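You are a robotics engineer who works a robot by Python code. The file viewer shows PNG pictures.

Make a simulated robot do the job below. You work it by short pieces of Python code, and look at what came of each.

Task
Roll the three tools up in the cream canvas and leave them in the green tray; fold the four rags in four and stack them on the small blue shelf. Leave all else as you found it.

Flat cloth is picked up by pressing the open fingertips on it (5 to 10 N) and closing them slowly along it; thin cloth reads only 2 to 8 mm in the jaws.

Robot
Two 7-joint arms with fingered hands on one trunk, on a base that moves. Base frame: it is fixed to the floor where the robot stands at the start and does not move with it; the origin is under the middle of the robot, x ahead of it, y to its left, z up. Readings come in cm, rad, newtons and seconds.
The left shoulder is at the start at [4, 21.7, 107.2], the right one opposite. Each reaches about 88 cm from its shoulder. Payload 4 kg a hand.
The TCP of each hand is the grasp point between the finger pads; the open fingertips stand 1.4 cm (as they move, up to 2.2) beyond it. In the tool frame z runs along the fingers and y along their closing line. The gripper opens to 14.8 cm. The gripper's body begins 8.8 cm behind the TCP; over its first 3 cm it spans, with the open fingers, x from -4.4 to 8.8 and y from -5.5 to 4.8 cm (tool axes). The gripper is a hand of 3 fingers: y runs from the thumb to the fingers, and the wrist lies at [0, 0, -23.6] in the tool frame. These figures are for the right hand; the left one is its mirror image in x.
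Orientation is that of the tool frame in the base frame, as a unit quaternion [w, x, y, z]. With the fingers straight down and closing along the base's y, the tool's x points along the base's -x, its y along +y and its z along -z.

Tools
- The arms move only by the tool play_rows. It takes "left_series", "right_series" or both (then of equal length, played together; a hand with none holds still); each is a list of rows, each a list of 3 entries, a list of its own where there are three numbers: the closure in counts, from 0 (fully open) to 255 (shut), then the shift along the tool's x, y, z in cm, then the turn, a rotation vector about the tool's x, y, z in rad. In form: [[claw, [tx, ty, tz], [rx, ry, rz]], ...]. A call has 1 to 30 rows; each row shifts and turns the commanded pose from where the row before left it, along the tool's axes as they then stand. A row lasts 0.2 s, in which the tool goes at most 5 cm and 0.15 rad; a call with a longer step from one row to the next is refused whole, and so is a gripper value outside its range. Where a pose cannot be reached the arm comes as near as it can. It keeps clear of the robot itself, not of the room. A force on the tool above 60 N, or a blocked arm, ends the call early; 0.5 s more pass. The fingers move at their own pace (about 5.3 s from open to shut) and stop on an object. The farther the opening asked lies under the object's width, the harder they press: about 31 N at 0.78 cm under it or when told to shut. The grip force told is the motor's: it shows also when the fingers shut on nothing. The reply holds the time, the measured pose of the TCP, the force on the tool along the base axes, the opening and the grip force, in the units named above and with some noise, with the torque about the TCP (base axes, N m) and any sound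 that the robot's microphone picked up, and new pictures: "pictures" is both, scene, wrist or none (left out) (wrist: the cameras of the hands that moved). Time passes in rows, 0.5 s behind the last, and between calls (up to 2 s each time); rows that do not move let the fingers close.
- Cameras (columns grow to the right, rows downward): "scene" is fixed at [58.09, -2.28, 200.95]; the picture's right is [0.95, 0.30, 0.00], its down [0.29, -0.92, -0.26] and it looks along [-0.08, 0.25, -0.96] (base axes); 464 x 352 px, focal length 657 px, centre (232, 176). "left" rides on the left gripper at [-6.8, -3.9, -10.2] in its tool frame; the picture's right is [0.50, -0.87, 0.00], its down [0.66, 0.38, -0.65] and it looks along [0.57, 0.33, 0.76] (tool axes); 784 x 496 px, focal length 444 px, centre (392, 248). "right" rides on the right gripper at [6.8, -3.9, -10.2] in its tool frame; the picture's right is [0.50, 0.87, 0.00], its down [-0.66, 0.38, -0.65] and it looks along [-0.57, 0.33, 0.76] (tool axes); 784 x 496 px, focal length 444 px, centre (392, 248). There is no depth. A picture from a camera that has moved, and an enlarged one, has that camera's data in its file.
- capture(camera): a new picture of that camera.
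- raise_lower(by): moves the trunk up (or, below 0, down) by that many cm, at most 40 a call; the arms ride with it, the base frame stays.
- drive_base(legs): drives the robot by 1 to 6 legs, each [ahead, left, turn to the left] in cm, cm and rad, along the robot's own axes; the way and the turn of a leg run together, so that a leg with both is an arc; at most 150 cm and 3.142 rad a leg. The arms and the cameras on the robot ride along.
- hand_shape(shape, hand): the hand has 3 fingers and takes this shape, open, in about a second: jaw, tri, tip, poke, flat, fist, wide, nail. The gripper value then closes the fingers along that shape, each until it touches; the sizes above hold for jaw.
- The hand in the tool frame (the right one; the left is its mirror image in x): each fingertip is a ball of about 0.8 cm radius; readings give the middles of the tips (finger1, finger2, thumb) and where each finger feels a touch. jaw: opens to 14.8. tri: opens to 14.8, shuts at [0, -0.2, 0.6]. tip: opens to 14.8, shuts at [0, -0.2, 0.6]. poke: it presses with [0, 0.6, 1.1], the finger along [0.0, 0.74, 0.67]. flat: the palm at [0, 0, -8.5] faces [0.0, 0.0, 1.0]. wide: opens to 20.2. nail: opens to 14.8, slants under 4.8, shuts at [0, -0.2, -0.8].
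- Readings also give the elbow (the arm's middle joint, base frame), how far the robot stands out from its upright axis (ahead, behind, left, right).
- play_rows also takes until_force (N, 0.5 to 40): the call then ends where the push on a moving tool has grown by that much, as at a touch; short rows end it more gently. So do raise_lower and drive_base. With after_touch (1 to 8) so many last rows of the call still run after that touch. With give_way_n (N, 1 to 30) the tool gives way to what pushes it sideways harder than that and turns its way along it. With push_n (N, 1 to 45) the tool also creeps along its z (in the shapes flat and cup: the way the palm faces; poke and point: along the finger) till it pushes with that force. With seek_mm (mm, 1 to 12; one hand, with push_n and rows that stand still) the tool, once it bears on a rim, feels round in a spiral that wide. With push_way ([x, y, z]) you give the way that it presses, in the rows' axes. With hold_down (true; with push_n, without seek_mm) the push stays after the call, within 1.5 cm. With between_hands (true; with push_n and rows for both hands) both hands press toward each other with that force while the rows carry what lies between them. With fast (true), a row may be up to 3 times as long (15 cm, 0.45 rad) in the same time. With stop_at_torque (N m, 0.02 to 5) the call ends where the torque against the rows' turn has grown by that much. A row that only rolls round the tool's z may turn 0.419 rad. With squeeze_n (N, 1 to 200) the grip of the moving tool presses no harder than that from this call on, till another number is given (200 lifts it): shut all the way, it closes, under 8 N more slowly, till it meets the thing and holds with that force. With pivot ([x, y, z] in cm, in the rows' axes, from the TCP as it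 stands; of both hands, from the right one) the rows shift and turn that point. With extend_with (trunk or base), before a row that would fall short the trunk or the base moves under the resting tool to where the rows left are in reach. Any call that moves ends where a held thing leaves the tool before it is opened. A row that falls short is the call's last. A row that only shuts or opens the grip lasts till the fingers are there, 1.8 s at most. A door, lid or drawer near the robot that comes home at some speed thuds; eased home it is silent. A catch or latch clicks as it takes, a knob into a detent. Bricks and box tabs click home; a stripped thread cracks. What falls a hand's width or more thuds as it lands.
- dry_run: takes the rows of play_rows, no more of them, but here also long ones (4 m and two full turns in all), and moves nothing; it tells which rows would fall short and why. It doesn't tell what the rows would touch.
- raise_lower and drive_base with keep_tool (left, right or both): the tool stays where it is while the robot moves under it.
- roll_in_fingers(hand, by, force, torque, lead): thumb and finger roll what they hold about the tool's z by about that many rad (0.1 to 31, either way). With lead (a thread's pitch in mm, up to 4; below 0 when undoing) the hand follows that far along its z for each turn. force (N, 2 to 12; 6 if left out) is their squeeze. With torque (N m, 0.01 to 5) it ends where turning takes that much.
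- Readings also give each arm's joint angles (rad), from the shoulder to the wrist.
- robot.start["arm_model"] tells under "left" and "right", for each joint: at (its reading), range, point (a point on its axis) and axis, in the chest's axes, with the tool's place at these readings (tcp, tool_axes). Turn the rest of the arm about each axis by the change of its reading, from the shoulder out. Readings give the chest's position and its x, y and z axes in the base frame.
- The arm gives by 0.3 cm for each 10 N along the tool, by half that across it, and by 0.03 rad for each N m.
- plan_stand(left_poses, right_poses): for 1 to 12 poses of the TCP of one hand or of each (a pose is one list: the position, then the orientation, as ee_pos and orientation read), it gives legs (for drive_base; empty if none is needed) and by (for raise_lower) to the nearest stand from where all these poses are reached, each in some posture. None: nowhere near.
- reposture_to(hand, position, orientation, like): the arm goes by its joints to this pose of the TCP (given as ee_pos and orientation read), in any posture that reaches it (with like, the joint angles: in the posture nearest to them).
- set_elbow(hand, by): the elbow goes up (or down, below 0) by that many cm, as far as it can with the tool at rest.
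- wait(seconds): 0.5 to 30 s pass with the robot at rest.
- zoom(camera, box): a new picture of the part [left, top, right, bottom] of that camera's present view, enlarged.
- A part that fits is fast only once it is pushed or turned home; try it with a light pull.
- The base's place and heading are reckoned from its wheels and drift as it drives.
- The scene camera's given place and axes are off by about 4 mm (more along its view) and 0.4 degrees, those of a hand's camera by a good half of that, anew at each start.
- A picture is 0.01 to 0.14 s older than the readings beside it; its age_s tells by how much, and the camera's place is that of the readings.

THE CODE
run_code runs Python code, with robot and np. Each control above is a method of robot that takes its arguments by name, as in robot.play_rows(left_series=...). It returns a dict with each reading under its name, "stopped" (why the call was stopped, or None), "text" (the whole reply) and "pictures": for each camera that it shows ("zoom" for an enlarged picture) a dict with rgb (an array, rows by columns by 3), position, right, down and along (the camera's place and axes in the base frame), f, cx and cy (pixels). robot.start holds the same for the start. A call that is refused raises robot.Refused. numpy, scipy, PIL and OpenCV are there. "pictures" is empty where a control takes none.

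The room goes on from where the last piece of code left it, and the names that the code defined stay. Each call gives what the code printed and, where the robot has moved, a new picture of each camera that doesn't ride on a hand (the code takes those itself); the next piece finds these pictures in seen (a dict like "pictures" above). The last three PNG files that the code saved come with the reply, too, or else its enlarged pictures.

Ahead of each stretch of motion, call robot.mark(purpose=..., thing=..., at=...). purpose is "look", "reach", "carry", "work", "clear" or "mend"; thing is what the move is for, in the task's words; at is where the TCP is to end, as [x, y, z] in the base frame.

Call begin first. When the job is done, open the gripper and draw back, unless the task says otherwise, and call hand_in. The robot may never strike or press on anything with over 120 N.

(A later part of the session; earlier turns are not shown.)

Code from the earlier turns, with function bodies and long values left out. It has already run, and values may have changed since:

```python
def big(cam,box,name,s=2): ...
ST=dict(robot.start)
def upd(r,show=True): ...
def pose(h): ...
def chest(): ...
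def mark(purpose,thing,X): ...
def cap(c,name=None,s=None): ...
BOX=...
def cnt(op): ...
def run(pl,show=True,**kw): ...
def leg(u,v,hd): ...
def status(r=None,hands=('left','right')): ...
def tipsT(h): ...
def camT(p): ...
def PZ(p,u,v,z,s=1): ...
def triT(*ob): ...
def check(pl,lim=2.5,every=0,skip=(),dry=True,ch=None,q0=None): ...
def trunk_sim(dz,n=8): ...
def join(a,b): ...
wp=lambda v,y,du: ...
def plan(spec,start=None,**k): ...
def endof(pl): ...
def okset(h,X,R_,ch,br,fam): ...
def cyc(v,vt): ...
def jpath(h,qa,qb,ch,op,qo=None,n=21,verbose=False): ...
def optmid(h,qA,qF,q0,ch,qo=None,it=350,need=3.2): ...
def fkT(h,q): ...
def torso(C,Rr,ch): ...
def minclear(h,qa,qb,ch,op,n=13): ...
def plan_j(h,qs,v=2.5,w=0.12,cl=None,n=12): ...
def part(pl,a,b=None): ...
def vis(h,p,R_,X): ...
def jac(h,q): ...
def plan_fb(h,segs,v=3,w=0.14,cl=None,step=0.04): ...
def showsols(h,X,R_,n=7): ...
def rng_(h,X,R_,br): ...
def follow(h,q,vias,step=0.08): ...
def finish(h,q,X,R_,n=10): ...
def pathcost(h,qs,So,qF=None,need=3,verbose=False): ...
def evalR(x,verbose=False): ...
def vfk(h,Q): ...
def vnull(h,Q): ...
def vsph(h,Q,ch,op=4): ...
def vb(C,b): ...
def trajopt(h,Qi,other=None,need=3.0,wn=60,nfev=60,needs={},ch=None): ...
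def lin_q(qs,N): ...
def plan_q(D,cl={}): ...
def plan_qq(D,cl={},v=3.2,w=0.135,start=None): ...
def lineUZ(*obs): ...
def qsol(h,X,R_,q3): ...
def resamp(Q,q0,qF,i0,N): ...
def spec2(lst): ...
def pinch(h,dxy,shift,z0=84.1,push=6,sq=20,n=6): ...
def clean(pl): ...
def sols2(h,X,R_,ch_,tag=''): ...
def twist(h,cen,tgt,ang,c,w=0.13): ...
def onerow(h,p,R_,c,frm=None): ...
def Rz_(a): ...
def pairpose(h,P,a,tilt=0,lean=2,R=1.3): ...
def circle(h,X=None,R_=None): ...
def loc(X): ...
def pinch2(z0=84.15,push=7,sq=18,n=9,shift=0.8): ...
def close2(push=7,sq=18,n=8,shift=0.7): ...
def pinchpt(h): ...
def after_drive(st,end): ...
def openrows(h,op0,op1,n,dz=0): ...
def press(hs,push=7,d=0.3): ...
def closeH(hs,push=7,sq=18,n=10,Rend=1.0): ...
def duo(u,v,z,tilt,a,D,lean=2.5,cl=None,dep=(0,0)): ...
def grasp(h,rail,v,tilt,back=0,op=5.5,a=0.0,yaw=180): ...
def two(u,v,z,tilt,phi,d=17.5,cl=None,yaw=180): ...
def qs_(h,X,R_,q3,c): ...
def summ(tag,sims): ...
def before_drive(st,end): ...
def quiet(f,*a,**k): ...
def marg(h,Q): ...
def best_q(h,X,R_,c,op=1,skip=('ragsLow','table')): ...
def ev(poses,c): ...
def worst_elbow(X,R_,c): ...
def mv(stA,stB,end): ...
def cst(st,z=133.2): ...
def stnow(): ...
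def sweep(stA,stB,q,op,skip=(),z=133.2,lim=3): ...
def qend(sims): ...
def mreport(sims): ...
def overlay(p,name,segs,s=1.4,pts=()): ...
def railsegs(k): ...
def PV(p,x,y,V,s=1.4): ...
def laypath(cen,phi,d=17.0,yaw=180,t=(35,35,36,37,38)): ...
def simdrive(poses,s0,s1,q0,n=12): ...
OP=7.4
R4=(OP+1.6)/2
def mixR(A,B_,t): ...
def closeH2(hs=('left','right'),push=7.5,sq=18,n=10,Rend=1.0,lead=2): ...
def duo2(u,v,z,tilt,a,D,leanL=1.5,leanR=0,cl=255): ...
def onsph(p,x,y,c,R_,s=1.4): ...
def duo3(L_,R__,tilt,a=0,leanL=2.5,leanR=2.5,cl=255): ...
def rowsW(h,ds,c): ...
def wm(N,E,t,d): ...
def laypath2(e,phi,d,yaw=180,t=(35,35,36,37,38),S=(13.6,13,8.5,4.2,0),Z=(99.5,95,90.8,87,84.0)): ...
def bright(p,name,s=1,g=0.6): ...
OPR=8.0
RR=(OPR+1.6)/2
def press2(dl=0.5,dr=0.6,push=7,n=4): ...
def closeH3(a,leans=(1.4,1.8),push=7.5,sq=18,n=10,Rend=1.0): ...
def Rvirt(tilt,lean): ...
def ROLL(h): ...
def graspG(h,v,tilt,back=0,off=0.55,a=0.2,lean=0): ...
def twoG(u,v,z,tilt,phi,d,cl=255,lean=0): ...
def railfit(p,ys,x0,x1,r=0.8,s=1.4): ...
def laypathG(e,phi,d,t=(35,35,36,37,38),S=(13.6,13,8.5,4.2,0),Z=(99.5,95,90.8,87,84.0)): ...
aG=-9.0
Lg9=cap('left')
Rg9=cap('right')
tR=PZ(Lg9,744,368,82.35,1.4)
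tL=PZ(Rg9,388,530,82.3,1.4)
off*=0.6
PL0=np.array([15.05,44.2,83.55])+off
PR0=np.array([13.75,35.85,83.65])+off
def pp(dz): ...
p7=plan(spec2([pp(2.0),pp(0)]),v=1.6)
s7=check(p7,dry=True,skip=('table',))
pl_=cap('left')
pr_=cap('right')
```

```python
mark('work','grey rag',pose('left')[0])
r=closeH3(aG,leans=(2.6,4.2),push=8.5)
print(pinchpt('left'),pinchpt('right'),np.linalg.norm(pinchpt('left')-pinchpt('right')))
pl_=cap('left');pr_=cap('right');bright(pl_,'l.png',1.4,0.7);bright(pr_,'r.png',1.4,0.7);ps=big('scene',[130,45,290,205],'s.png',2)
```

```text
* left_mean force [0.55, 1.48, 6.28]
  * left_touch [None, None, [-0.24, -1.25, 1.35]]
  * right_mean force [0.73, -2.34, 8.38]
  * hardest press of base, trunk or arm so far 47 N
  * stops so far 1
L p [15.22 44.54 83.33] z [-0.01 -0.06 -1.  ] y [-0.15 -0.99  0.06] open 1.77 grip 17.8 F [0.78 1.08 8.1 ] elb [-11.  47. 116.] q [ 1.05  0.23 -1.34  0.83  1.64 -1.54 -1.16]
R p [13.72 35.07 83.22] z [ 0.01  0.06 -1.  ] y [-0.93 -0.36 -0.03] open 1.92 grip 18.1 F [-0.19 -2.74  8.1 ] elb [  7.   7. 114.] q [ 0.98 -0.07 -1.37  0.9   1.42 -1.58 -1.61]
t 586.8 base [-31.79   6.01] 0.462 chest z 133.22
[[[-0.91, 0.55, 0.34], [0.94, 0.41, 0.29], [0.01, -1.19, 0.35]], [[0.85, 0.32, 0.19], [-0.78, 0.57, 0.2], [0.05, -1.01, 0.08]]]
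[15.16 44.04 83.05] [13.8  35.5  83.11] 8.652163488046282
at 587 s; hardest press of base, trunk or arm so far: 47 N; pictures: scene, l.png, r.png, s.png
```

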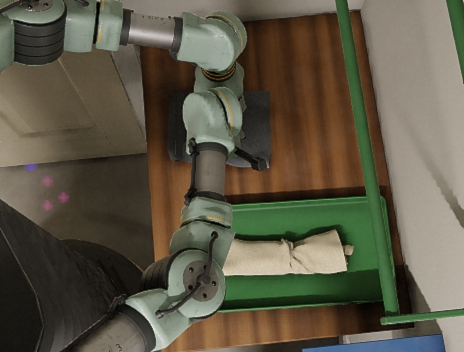

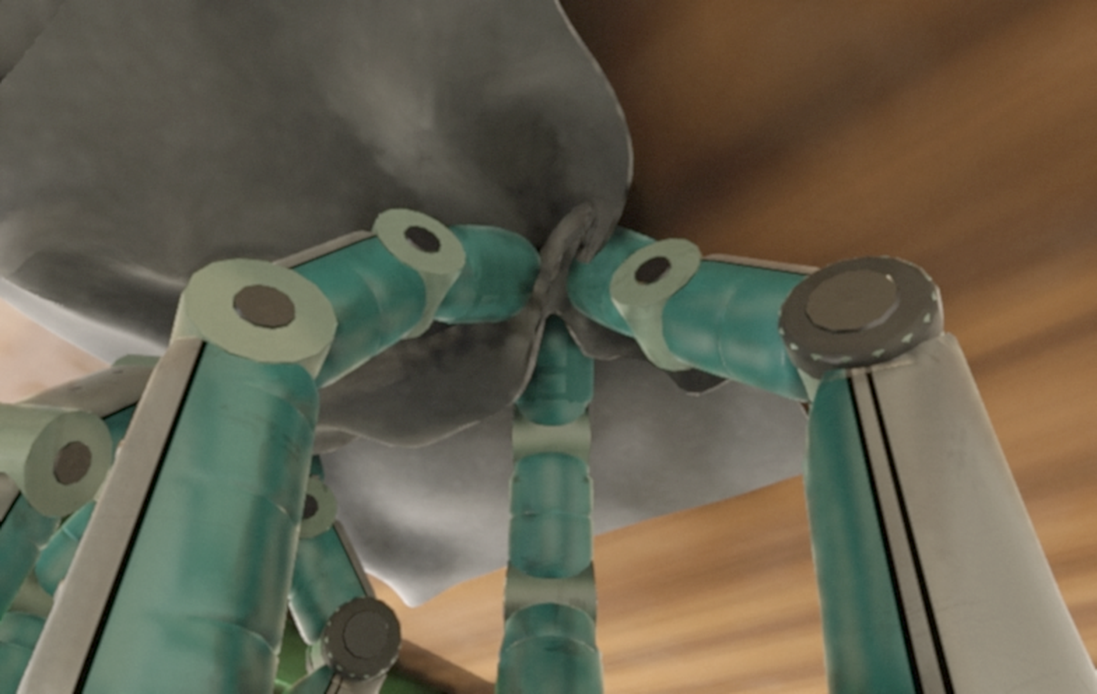

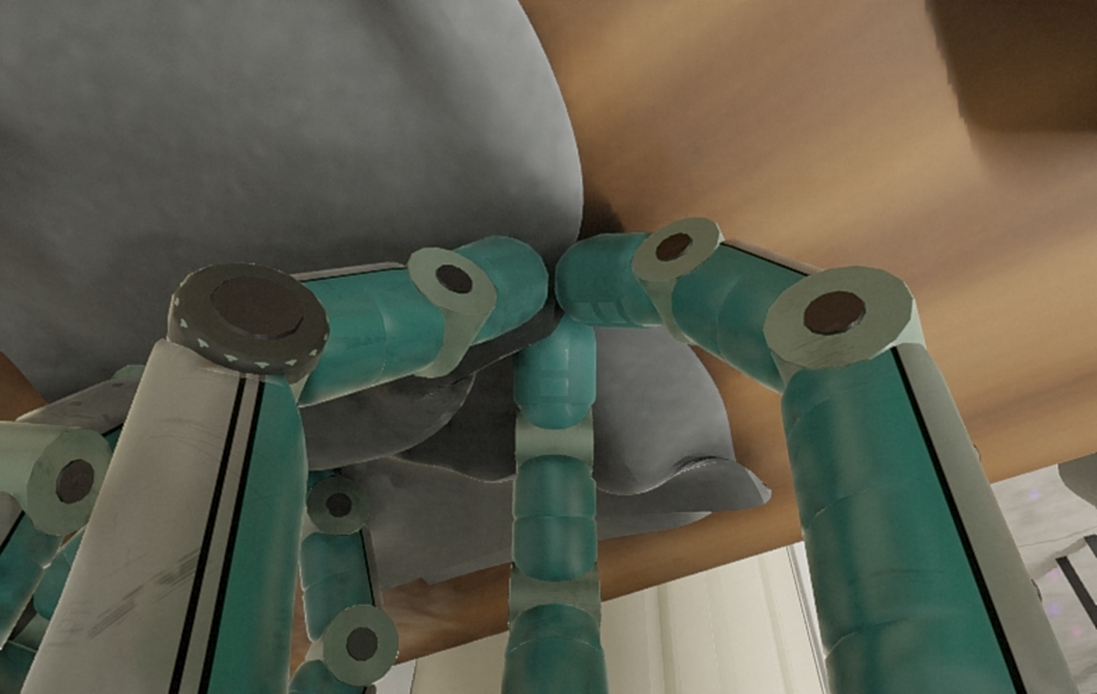

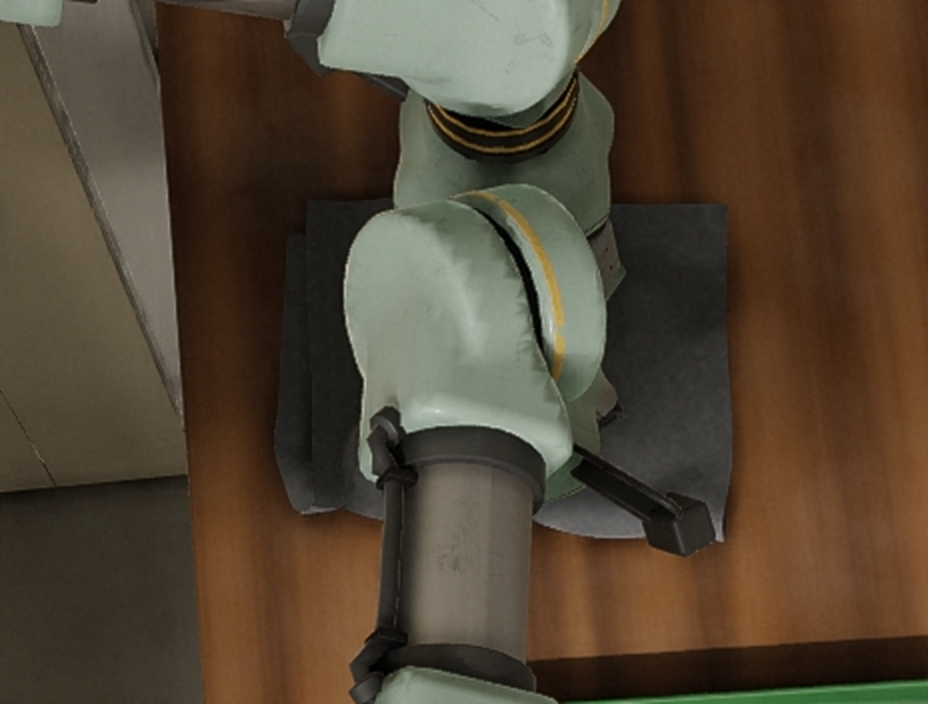

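```python
c=(pinchpt('left')+pinchpt('right'))/2;print(c)
w=[duo2(c[0]+0.1,c[1],c[2]+2.0,0,-9,8.55,3.7,3.5),duo2(c[0]+1.2,c[1]-1.0,c[2]+6.5,0,-9,8.4,3.8,3.7)]
```

```text
[14.48 39.77 83.08]
at 587 s; hardest press of base, trunk or arm so far: 47 N; pictures: none, as the robot has not moved
```

```python
p8=plan(spec2(w),v=2.0);s=check(p8,skip=('table',))
mark('carry','grey rag',w[-1]['left'][0])
r=run(p8,pictures='none');print([ST[h+'_fingertips'] for h in('left','right')])
pl_=cap('left');pr_=cap('right');bright(pl_,'l.png',1.4,0.7);bright(pr_,'r.png',1.4,0.7);ps=big('scene',[130,45,290,205],'s.png',2)
```

```text
left 5 rows; end q [ 1.14  0.25 -1.33  0.94  1.75 -1.7  -1.02] elb [-10.61  47.79 118.79] maxerr 0.02 close: {}
right 5 rows; end q [ 1.07  0.01 -1.34  1.07  1.56 -1.75 -1.49] elb [  9.71   5.37 116.26] maxerr 0.01 close: {}
dry: ['every row is in reach']
arm-arm (0.9, 'body', 'body', 4)
  * hardest press of base, trunk or arm so far 47 N
  * stops so far 1
L p [16.38 43.38 89.5 ] z [-0.02 -0.07 -1.  ] y [-0.15 -0.99  0.07] open 1.74 grip 18.3 F [ 0.51 -0.33 -0.4 ] elb [-11.  48. 119.] q [ 1.13  0.27 -1.33  0.98  1.74 -1.71 -0.98]
R p [14.9  34.14 89.37] z [ 0.    0.07 -1.  ] y [-0.93 -0.36 -0.03] open 1.86 grip 17.6 F [ 0.46 -0.2   0.5 ] elb [ 10.   5. 116.] q [ 1.06  0.03 -1.34  1.12  1.56 -1.76 -1.46]
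t 588.4 base [-31.78   6.02] 0.462 chest z 133.22
[[[-0.91, 0.55, 0.34], [0.94, 0.41, 0.29], [-0.09, -1.25, 0.42]], [[0.82, 0.33, 0.26], [-0.83, 0.44, 0.21], [0.05, -1.01, 0.08]]]
at 588 s; hardest press of base, trunk or arm so far: 47 N; pictures: scene, l.png, r.png, s.png
```

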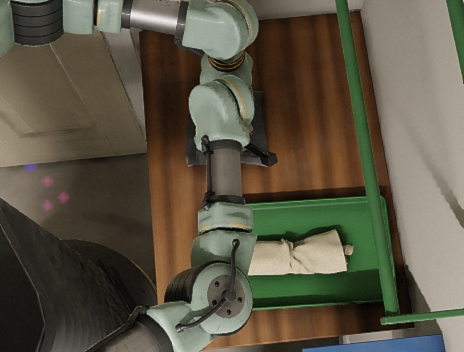

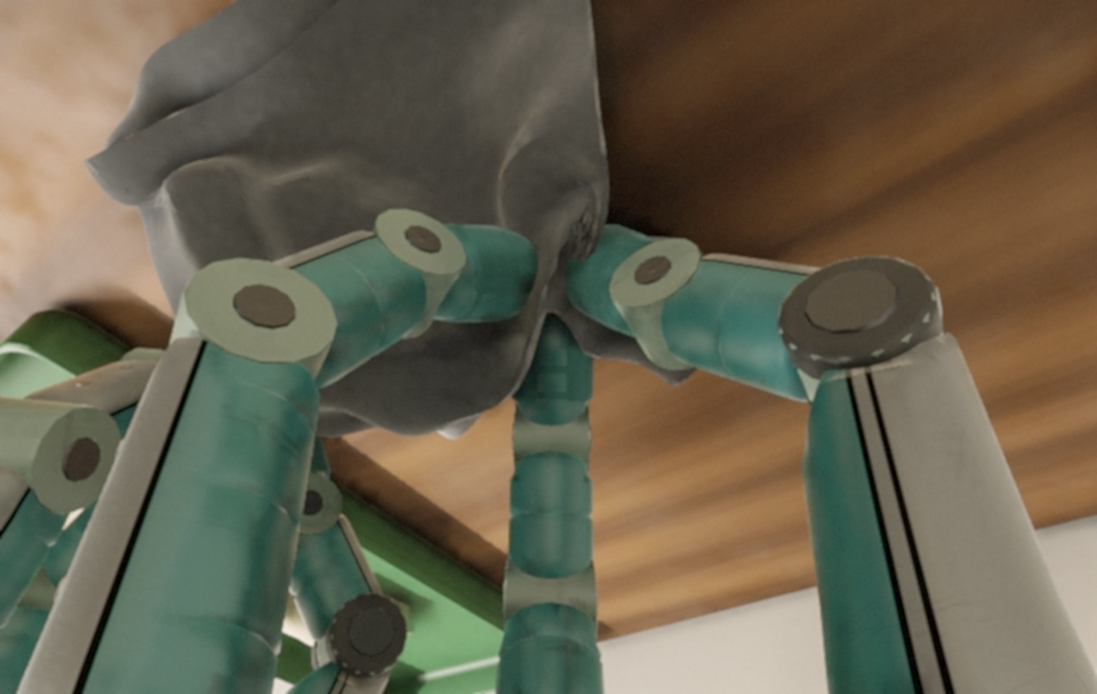

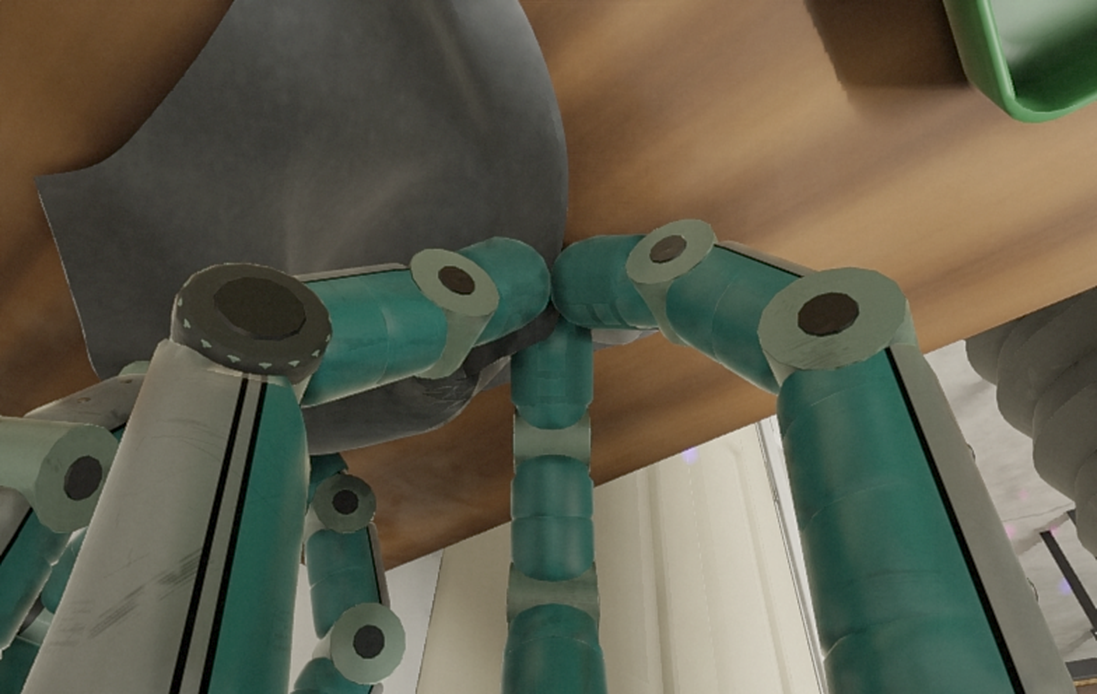

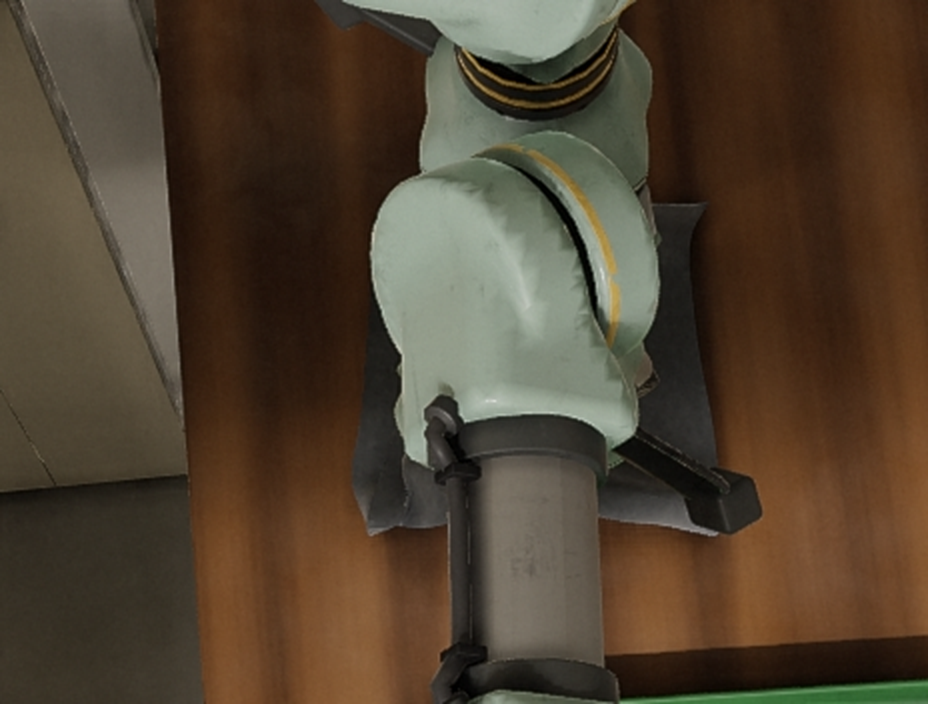

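```python
print(pinchpt('left'),pinchpt('right'),np.linalg.norm(pinchpt('left')-pinchpt('right')))
DG=8.35
w=[duo2(19,36,96.5,3,-4,DG,4.0,4.0),duo2(21.5,28,104,18,12,DG,4.0,4.0),duo2(22,23,115.5,44,27,DG,4.0,4.0)]
p9=plan(spec2(w),v=3.0,w=0.1);s=check(p9,skip=('table',))
for x in w: print(worst_elbow(x['left'][0],x['left'][1],chest()))
print(BOX)
```

```text
[16.32 42.89 89.22] [15.03 34.61 89.26] 8.37522839911995
left 14 rows; end q [ 1.53  0.17 -1.55  1.93  1.47 -2.06  0.87] elb [ -5.88  46.58 132.02] maxerr 0.02 close: {}
right 14 rows; end q [ 1.3   0.65 -1.26  2.21  1.39 -2.02 -1.59] elb [ 17.77 -15.75 126.04] maxerr 0.01 close: {'railLow': ('cam', 2.5, 10)}
dry: ['every row is in reach']
arm-arm (0.3, 'wrist', 'wrist', 14)
{'wallL': ('elbow', 5.6, -1.7), 'handle': ('elbow', 6.8, -0.9)}
{'wallL': ('elbow', 4.5, -1.6), 'handle': ('elbow', 6.4, -0.9)}
{'wallL': ('elbow', 8.1, -1.6)}
{'wallL': ([-200, 62, 0], [200, 100, 300]), 'wallB': ([45.3, -200, 0], [100, 200, 300]), 'table': ([0, 0, 78], [45, 62, 81.8]), 'handle': ([-28, 55, 95], [-9, 62, 107]), 'shelf': ([23.4, -26.2, 93], [45, -1.5, 95.7]), 'bracket': ([30, -0.8, 122.6], [45, 0.8, 125.4]), 'railLow': ([30, 0, 121], [32.5, 60, 125.2]), 'bracketUp': ([36.5, -0.8, 140.5], [45, 0.8, 143.5]), 'bracketL': ([30, 56.3, 122.6], [45, 58, 125.4]), 'bracketLU': ([36.8, 56.0, 140.5], [45, 57.6, 143.4]), 'stack': ([23.5, -22, 95], [42, -5, 101]), 'tray': ([8.5, 2, 82], [42, 24.9, 84.7]), 'roll': ([11, 9, 82], [36, 17.5, 87.5]), 'railUp': ([37.5, 0, 141], [39.4, 57, 143])}
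at 588 s; hardest press of base, trunk or arm so far: 47 N; pictures: scene
```

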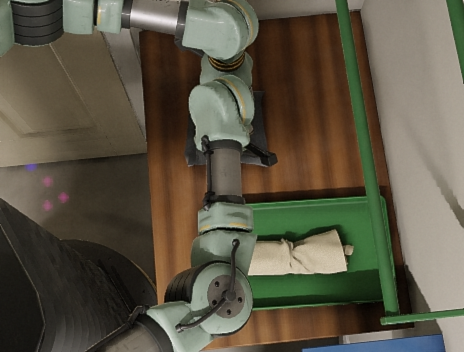

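```python
w=[duo2(19,36,96.5,3,-4,DG,4.3,4.3),duo2(21,28,104,18,12,DG,4.7,4.7),duo2(21.5,23,115.5,44,27,DG,5.0,5.0)]
p9=plan(spec2(w),v=3.0,w=0.1);s=check(p9,skip=('table',))
stA=stnow();stB=(-31.2,6,-0.2)
sweep(stA,stB,qend(s),1.8,lim=4)
e=mv(stA,stB,w[-1]);print({h:e[h][0] for h in e})
for x in w: print(worst_elbow(x['left'][0],x['left'][1],chest()))
```

```text
left 14 rows; end q [ 1.53  0.18 -1.55  1.95  1.46 -2.06  0.89] elb [ -6.14  46.99 131.87] maxerr 0.02 close: {}
right 14 rows; end q [ 1.3   0.66 -1.26  2.22  1.39 -2.02 -1.57] elb [ 17.73 -15.9  125.96] maxerr 0.01 close: {}
dry: ['every row is in reach']
arm-arm (0.8, 'body', 'body', 14)
sweep {}
{'left': array([ 21.93,  -8.71, 115.67]), 'right': array([ 20.26, -17.89, 115.53])}
{'wallL': ('elbow', 5.6, -1.7), 'handle': ('elbow', 6.8, -0.9)}
{'wallL': ('elbow', 4.0, -1.6), 'handle': ('elbow', 5.9, -0.9)}
{'wallL': ('elbow', 7.6, -1.6)}
at 588 s; hardest press of base, trunk or arm so far: 47 N; pictures: scene
```

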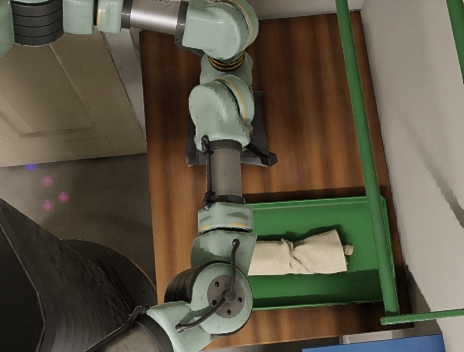

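```python
mark('carry','grey rag',w[-1]['left'][0])
r=run(p9,pictures='none');print([ST[h+'_fingertips'] for h in('left','right')])
print(pinchpt('left'),pinchpt('right'),np.linalg.norm(pinchpt('left')-pinchpt('right')))
pl_=cap('left');pr_=cap('right');bright(pl_,'l.png',1.4,0.7);bright(pr_,'r.png',1.4,0.7);ps=big('scene',[150,110,330,290],'s.png',2)
```

```text
* hardest press of base, trunk or arm so far 47 N
  * stops so far 1
L p [ 18.97  27.01 115.66] z [ 0.65  0.26 -0.72] y [ 0.45 -0.89  0.09] open 1.71 grip 17.5 F [ 0.34 -0.47  3.6 ] elb [ -6.  47. 132.] q [ 1.54  0.18 -1.55  1.98  1.48 -2.08  0.91]
R p [ 23.46  18.79 115.49] z [ 0.59  0.37 -0.72] y [-0.35 -0.68 -0.64] open 1.86 grip 18.5 F [ 2.55 -1.41  2.8 ] elb [ 18. -16. 126.] q [ 1.31  0.66 -1.27  2.24  1.4  -2.03 -1.54]
t 592.8 base [-31.78   6.02] 0.462 chest z 133.24
[[[-0.91, 0.55, 0.34], [0.94, 0.41, 0.29], [-0.09, -1.25, 0.42]], [[0.82, 0.33, 0.26], [-0.83, 0.44, 0.21], [0.05, -1.01, 0.08]]]
[ 19.4   26.67 115.49] [ 23.36  19.29 115.46] 8.376954746616107
at 593 s; hardest press of base, trunk or arm so far: 47 N; pictures: scene, l.png, r.png, s.png
```

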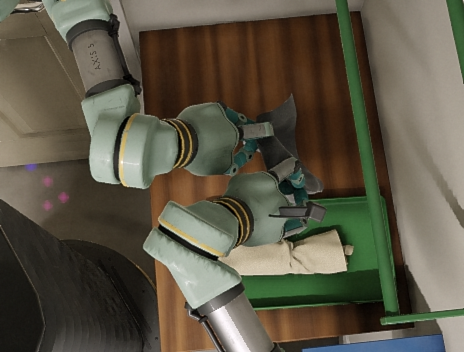

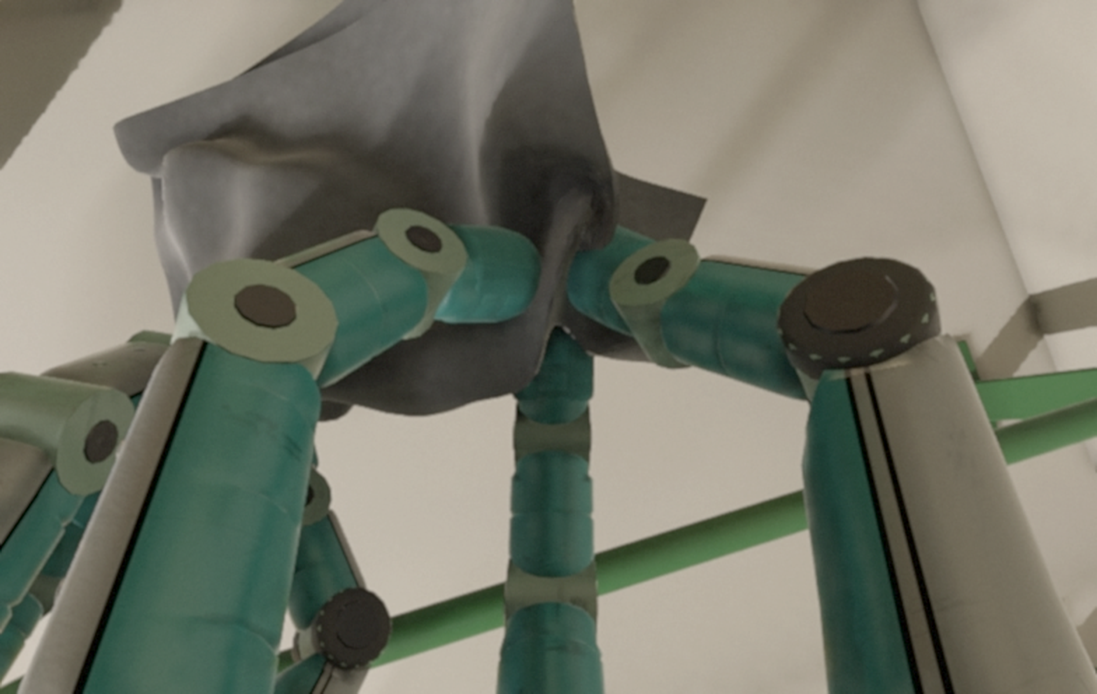

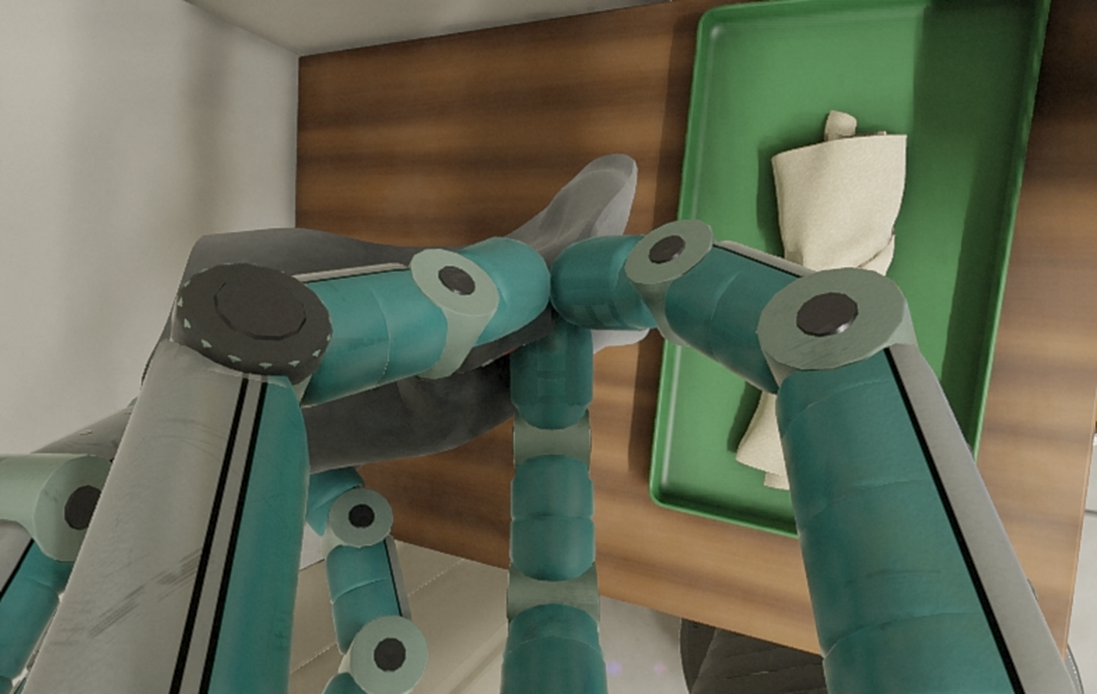

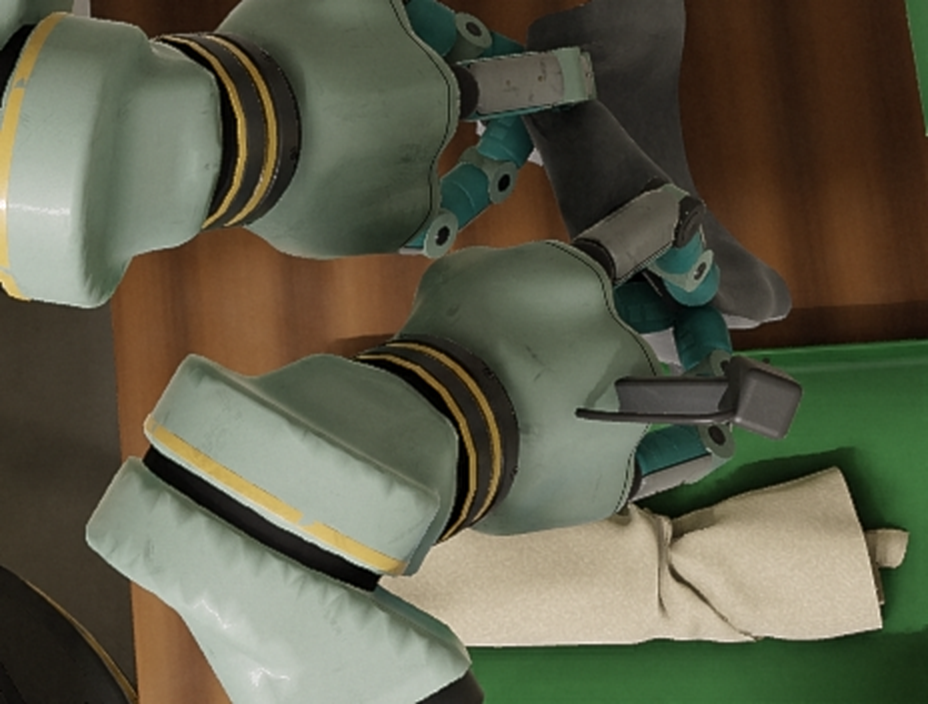

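```python
ps=big('scene',[230,80,350,200],'s.png',2);bright(ps,'s.png',2,0.6)
print(ps['rgb'].shape)
```

```text
(352, 464, 3)
at 593 s; hardest press of base, trunk or arm so far: 47 N; pictures: s.png
```

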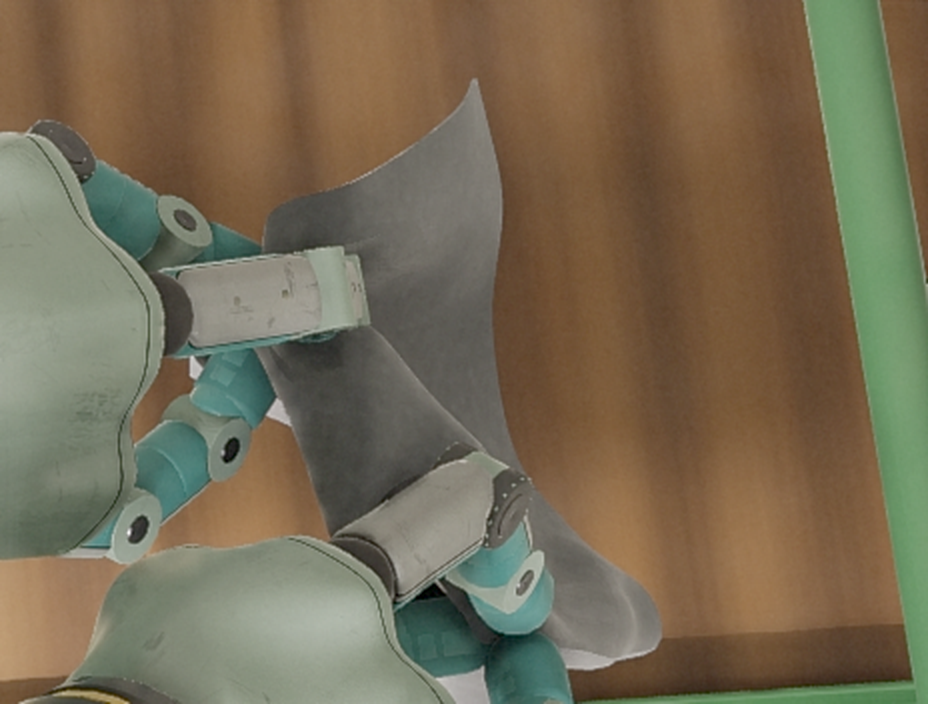

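```python
print('far left',triT((ps,474,78,2),(pl_,706,199,1.4)))
print('far right',triT((ps,655,635,2),(pr_,622,157,1.4)))
print('near right?',triT((pl_,118,128,1.4),(pr_,640,338,1.4)))
L_,R__=pinchpt('left'),pinchpt('right')
for Rr in(11,12,13): print(onsph(pl_,118,128,R__,Rr), onsph(pr_,640,338,R__,Rr))
r1=big('left',[0,0,520,330],'l.png',1.4);bright(r1,'l.png',1.4,0.55)
```

```text
far left (array([ 24.82,  33.84, 112.32]), [0.13, 0.13])
far right (array([ 28.46,  20.68, 106.54]), [0.29, 0.29])
near right? (array([ 22.35,  18.61, 107.71]), [0.55, 0.55])
[ 25.81  16.41 105.13] [ 22.45  20.04 104.53]
[ 26.82  15.94 104.47] [ 22.39  20.33 103.55]
[ 27.78  15.49 103.84] [ 22.34  20.62 102.57]
at 593 s; hardest press of base, trunk or arm so far: 47 N; pictures: l.png
```

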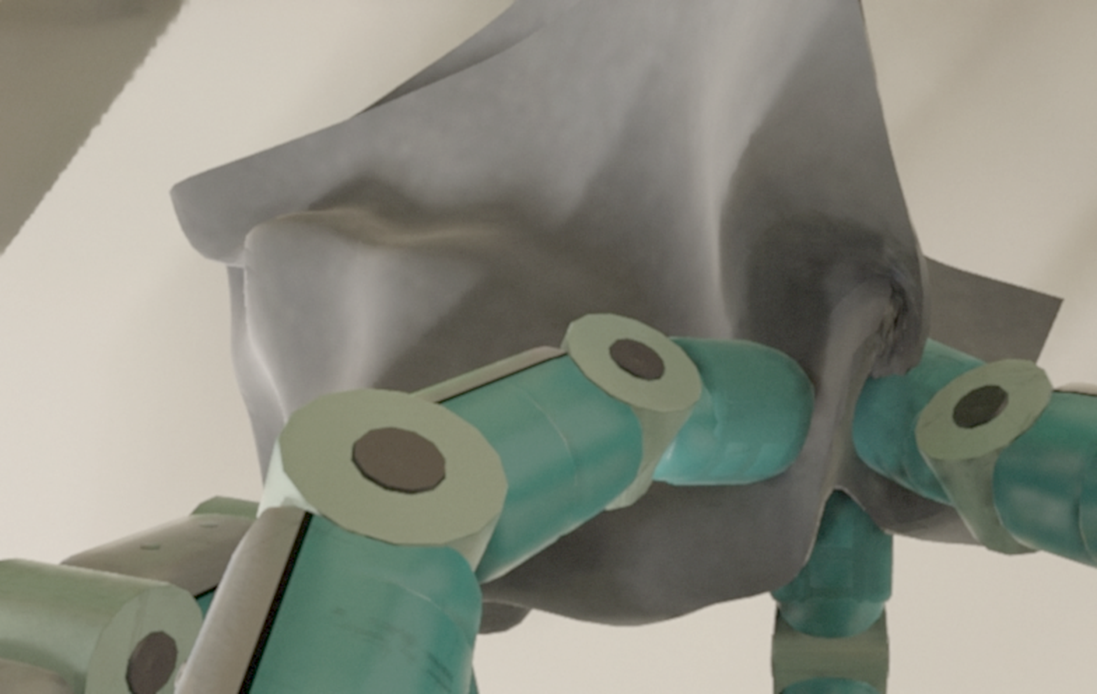

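```python
lg=leg(-31.2,6,-0.2);print(lg)
mark('carry','grey rag',e['left'][0])
r=robot.drive_base(legs=[lg]);upd(r,True)
print(pinchpt('left'),pinchpt('right'),[ST[h+'_fingertips'] for h in('left','right')])
pl_=cap('left');pr_=cap('right');bright(pl_,'l.png',1.4,0.6);bright(pr_,'r.png',1.4,0.7)
```

```text
[0.58683592450798, -0.1014752914378984, -0.6615742720413043]
  * hardest press of base, trunk or arm so far 47 N
  * stops so far 1
L p [ 21.74  -8.   115.65] z [ 0.67 -0.19 -0.72] y [-0.19 -0.98  0.09] open 1.71 grip 18.1 F [ 0.47 -0.42  3.4 ] elb [ 14.  23. 132.] q [ 1.53  0.18 -1.55  1.98  1.48 -2.08  0.91]
R p [ 20.26 -17.2  115.51] z [ 0.7  -0.07 -0.72] y [-0.69 -0.32 -0.64] open 1.83 grip 18.5 F [ 1.07 -2.08  1.8 ] elb [ -6. -41. 126.] q [ 1.31  0.66 -1.27  2.24  1.4  -2.03 -1.54]
t 595.2 base [-30.58   6.22] -0.196 chest z 133.24
[ 21.88  -8.5  115.5 ] [ 20.49 -16.75 115.48] [[[-0.87, 0.48, 0.3], [0.94, 0.41, 0.29], [-0.09, -1.25, 0.42]], [[0.74, 0.24, 0.22], [-0.83, 0.44, 0.21], [0.05, -1.01, 0.08]]]
at 596 s; hardest press of base, trunk or arm so far: 47 N; pictures: scene, l.png, r.png
```

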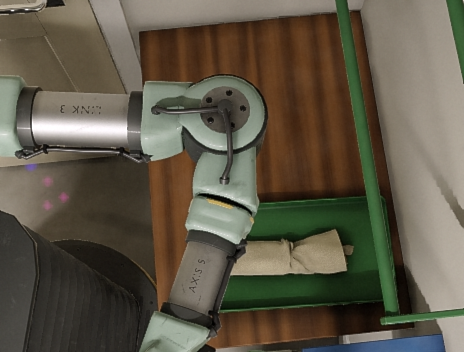

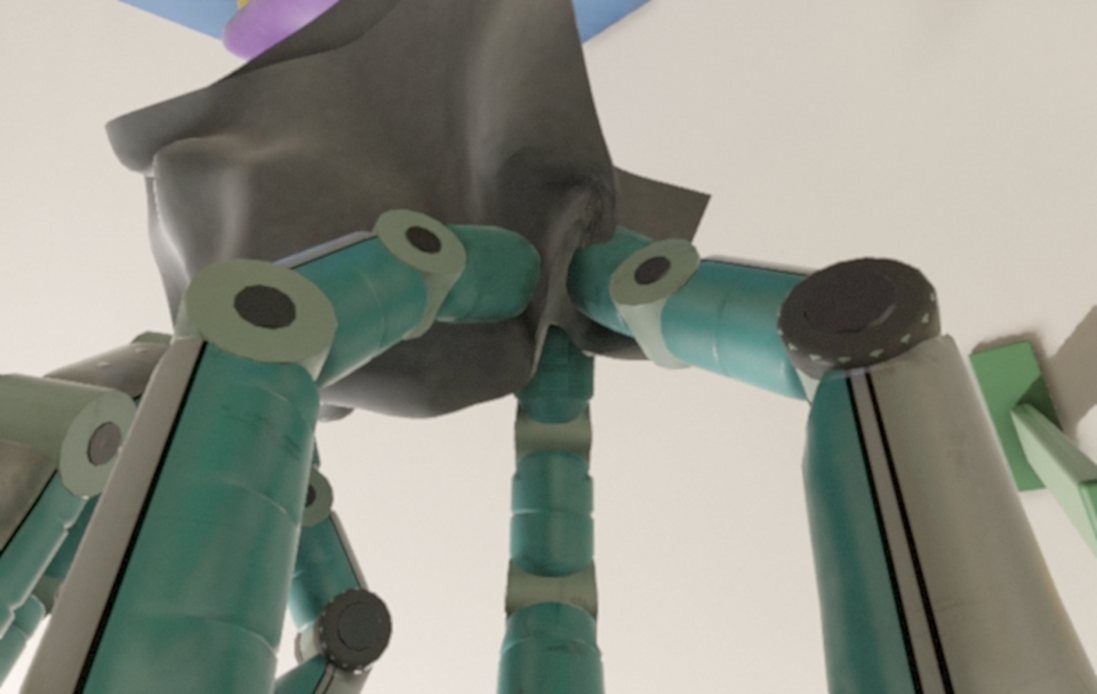

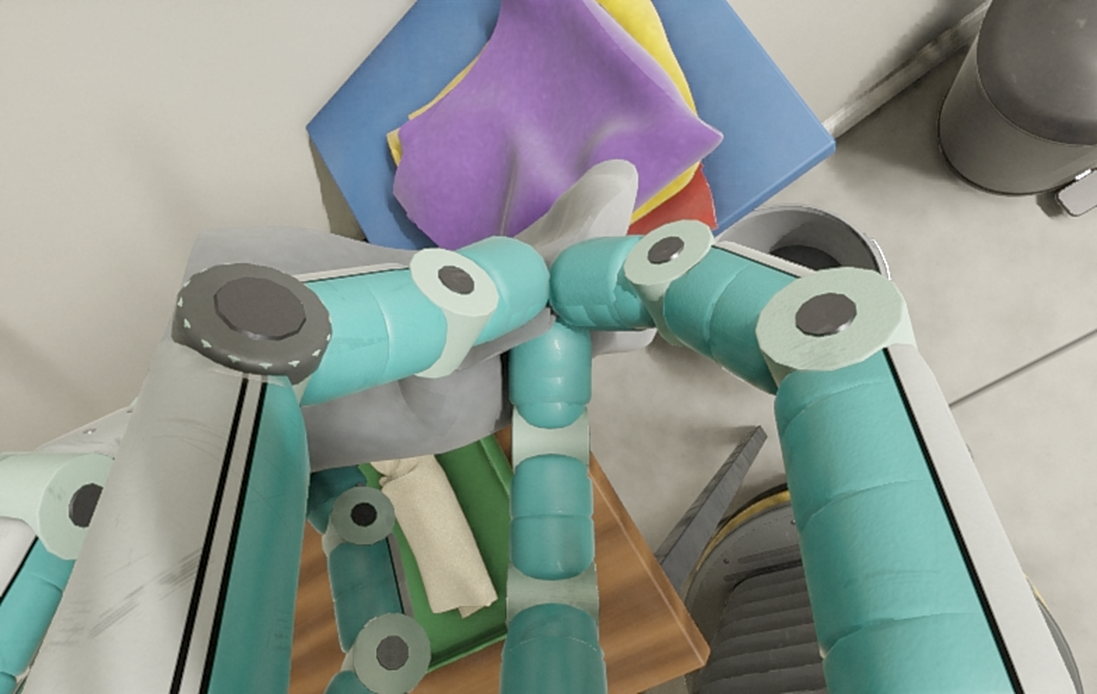

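```python
for n,(x,y,z) in dict(shelf_backleft=(308,128,95.7),shelf_frontright=(835,142,95.7),shelf_right=(728,0,95.7),shelf_back=(415,0,95.7),shelf_front=(716,232,95.7),shelf_left=(369,241,95.7),pur_fr=(724,135,99.5),pur_bl=(400,128,99),pur_bl2=(395,190,99),pur_l=(440,248,99),yel_bl=(388,134,97.5),red=(717,218,96)).items(): print(n,PZ(pr_,x,y,z,1.4))
print('shelf back-right from left cam?',PZ(pl_,120,0,95.7,1.4),PZ(pl_,224,38,95.7,1.4),PZ(pl_,585,43,95.7,1.4),PZ(pl_,648,0,95.7,1.4))
print('far right corner',triT((pl_,107,125,1.4),(pr_,622,162,1.4)),triT((pl_,107,125,1.4),(pr_,650,340,1.4)))
r1=big('right',[330,60,560,300],'r.png',1.4);bright(r1,'r.png',1.4,1.2)
```

```text
shelf_backleft [45.66 -1.97 95.7 ]
shelf_frontright [ 23.85 -25.93  95.7 ]
shelf_right [ 32.58 -26.01  95.7 ]
shelf_back [ 46.06 -12.93  95.7 ]
shelf_front [ 23.68 -19.48  95.7 ]
shelf_left [36.42 -1.81 95.7 ]
pur_fr [ 26.13 -22.29  99.5 ]
pur_bl [38.15 -9.22 99.  ]
pur_bl2 [35.6  -7.01 99.  ]
pur_l [31.16 -7.6  99.  ]
yel_bl [39.56 -7.69 97.5 ]
red [ 24.15 -19.91  96.  ]
shelf back-right from left cam? [ 24.18 -25.35  95.7 ] [ 28.62 -25.18  95.7 ] [ 45.52 -13.98  95.7 ] [45.35 -9.5  95.7 ]
far right corner (array([ 22.56, -19.72, 106.38]), [2.7, 2.7]) (array([ 19.08, -16.98, 107.52]), [0.55, 0.55])
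at 596 s; hardest press of base, trunk or arm so far: 47 N; pictures: r.png
```

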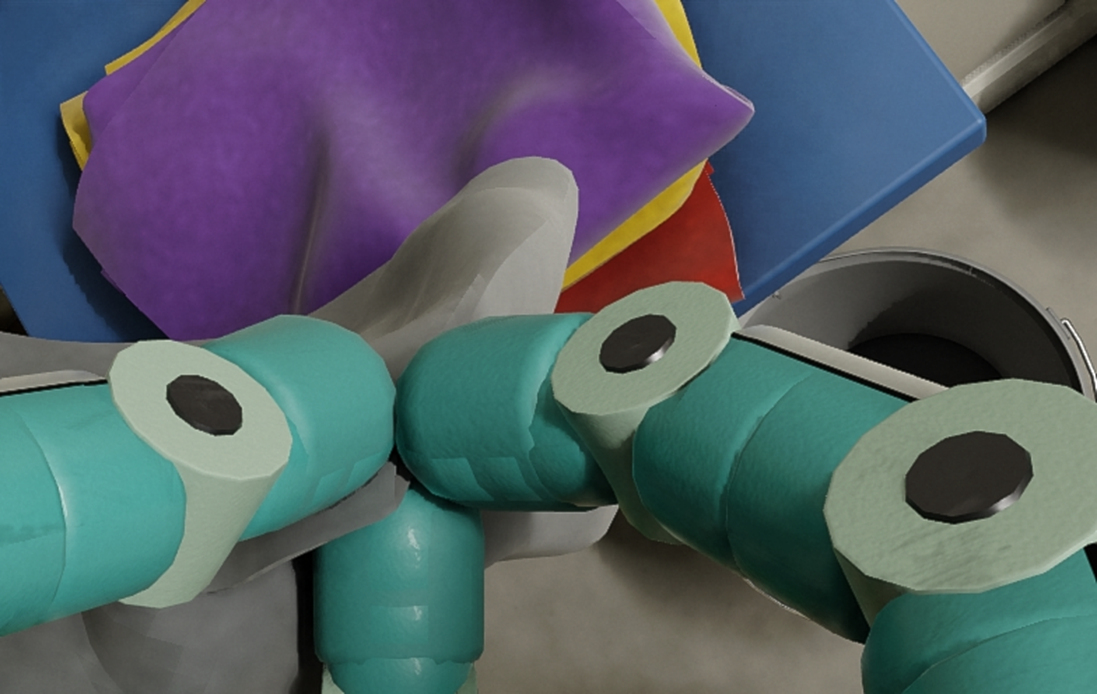

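```python
VC=-15.3
def st(u,z,tilt=44,a=0,D=8.3,ln=5.0,v=VC): return duo2(u,v,z,tilt,a,D,ln,ln)
wA=[st(31,114.5,44,-4),st(38.3,111,44,0)]
wB=[st(38.0,108.6),st(35.5,106.3),st(33.0,104.3),st(30.5,102.7),st(28.6,101.6)]
pA=plan(spec2(wA),v=2.5,w=0.1);s=check(pA,skip=('table',))
pB=plan(spec2(wA+wB),v=2.0,w=0.1);s=check(pB,skip=('table','stack'),lim=3.5)
```

```text
left 9 rows; end q [ 1.42  0.02 -1.48  1.17  1.14 -1.63  0.37] elb [ 12.52  17.16 128.07] maxerr 0.01 close: {}
right 9 rows; end q [ 1.23  0.46 -1.14  1.4   1.17 -1.33 -2.56] elb [ -1.76 -35.66 123.12] maxerr 0.01 close: {}
dry: ['every row is in reach']
arm-arm (0.7, 'body', 'body', 5)
left 18 rows; end q [ 1.24  0.05 -1.59  1.48  1.05 -1.83  0.74] elb [ 11.21  18.57 121.42] maxerr 0.02 close: {}
right 18 rows; end q [ 0.98  0.63 -1.17  1.77  0.94 -1.32 -2.33] elb [ -8.72 -39.98 116.82] maxerr 0.01 close: {}
dry: ['every row is in reach']
arm-arm (0.7, 'body', 'body', 6)
at 596 s; hardest press of base, trunk or arm so far: 47 N; pictures: scene
```

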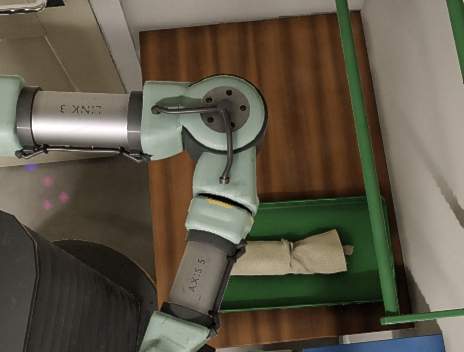

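```python
wA=[st(33,115,44,-3),st(38.3,112.0,44,0)]
pA=plan(spec2(wA),v=2.5,w=0.1);s=check(pA,skip=('table',))
mark('carry','grey rag',wB[-1]['left'][0])
r=run(pA,pictures='none');print(pinchpt('left'),pinchpt('right'),[ST[h+'_fingertips'] for h in('left','right')])
pl2=cap('left');pr2=cap('right');bright(pl2,'l.png',1.4,0.6);bright(pr2,'r.png',1.4,0.9)
```

```text
left 9 rows; end q [ 1.43  0.02 -1.47  1.18  1.16 -1.65  0.37] elb [ 12.6   17.19 128.61] maxerr 0.01 close: {}
right 9 rows; end q [ 1.24  0.46 -1.13  1.41  1.19 -1.35 -2.55] elb [ -1.63 -35.69 123.59] maxerr 0.01 close: {}
dry: ['every row is in reach']
arm-arm (0.7, 'body', 'body', 6)
  * hardest press of base, trunk or arm so far 47 N
  * stops so far 1
L p [ 38.11 -10.77 112.12] z [ 0.69 -0.06 -0.72] y [-0.   -1.    0.08] open 1.71 grip 17.7 F [ 0.74 -0.31  3.7 ] elb [ 13.  18. 129.] q [ 1.44  0.03 -1.48  1.21  1.17 -1.67  0.39]
R p [ 38.14 -20.1  112.  ] z [ 0.69  0.06 -0.72] y [-0.63 -0.44 -0.64] open 1.83 grip 18.0 F [ 0.55 -2.3   2.6 ] elb [ -2. -36. 124.] q [ 1.26  0.48 -1.15  1.45  1.2  -1.36 -2.52]
t 598.5 base [-30.58   6.22] -0.196 chest z 133.24
[ 38.27 -11.23 111.89] [ 38.27 -19.62 111.97] [[[-1.08, 0.47, 0.31], [0.94, 0.41, 0.29], [-0.09, -1.25, 0.42]], [[0.74, 0.24, 0.22], [-0.83, 0.44, 0.21], [0.05, -1.01, 0.08]]]
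at 599 s; hardest press of base, trunk or arm so far: 47 N; pictures: scene, l.png, r.png
```

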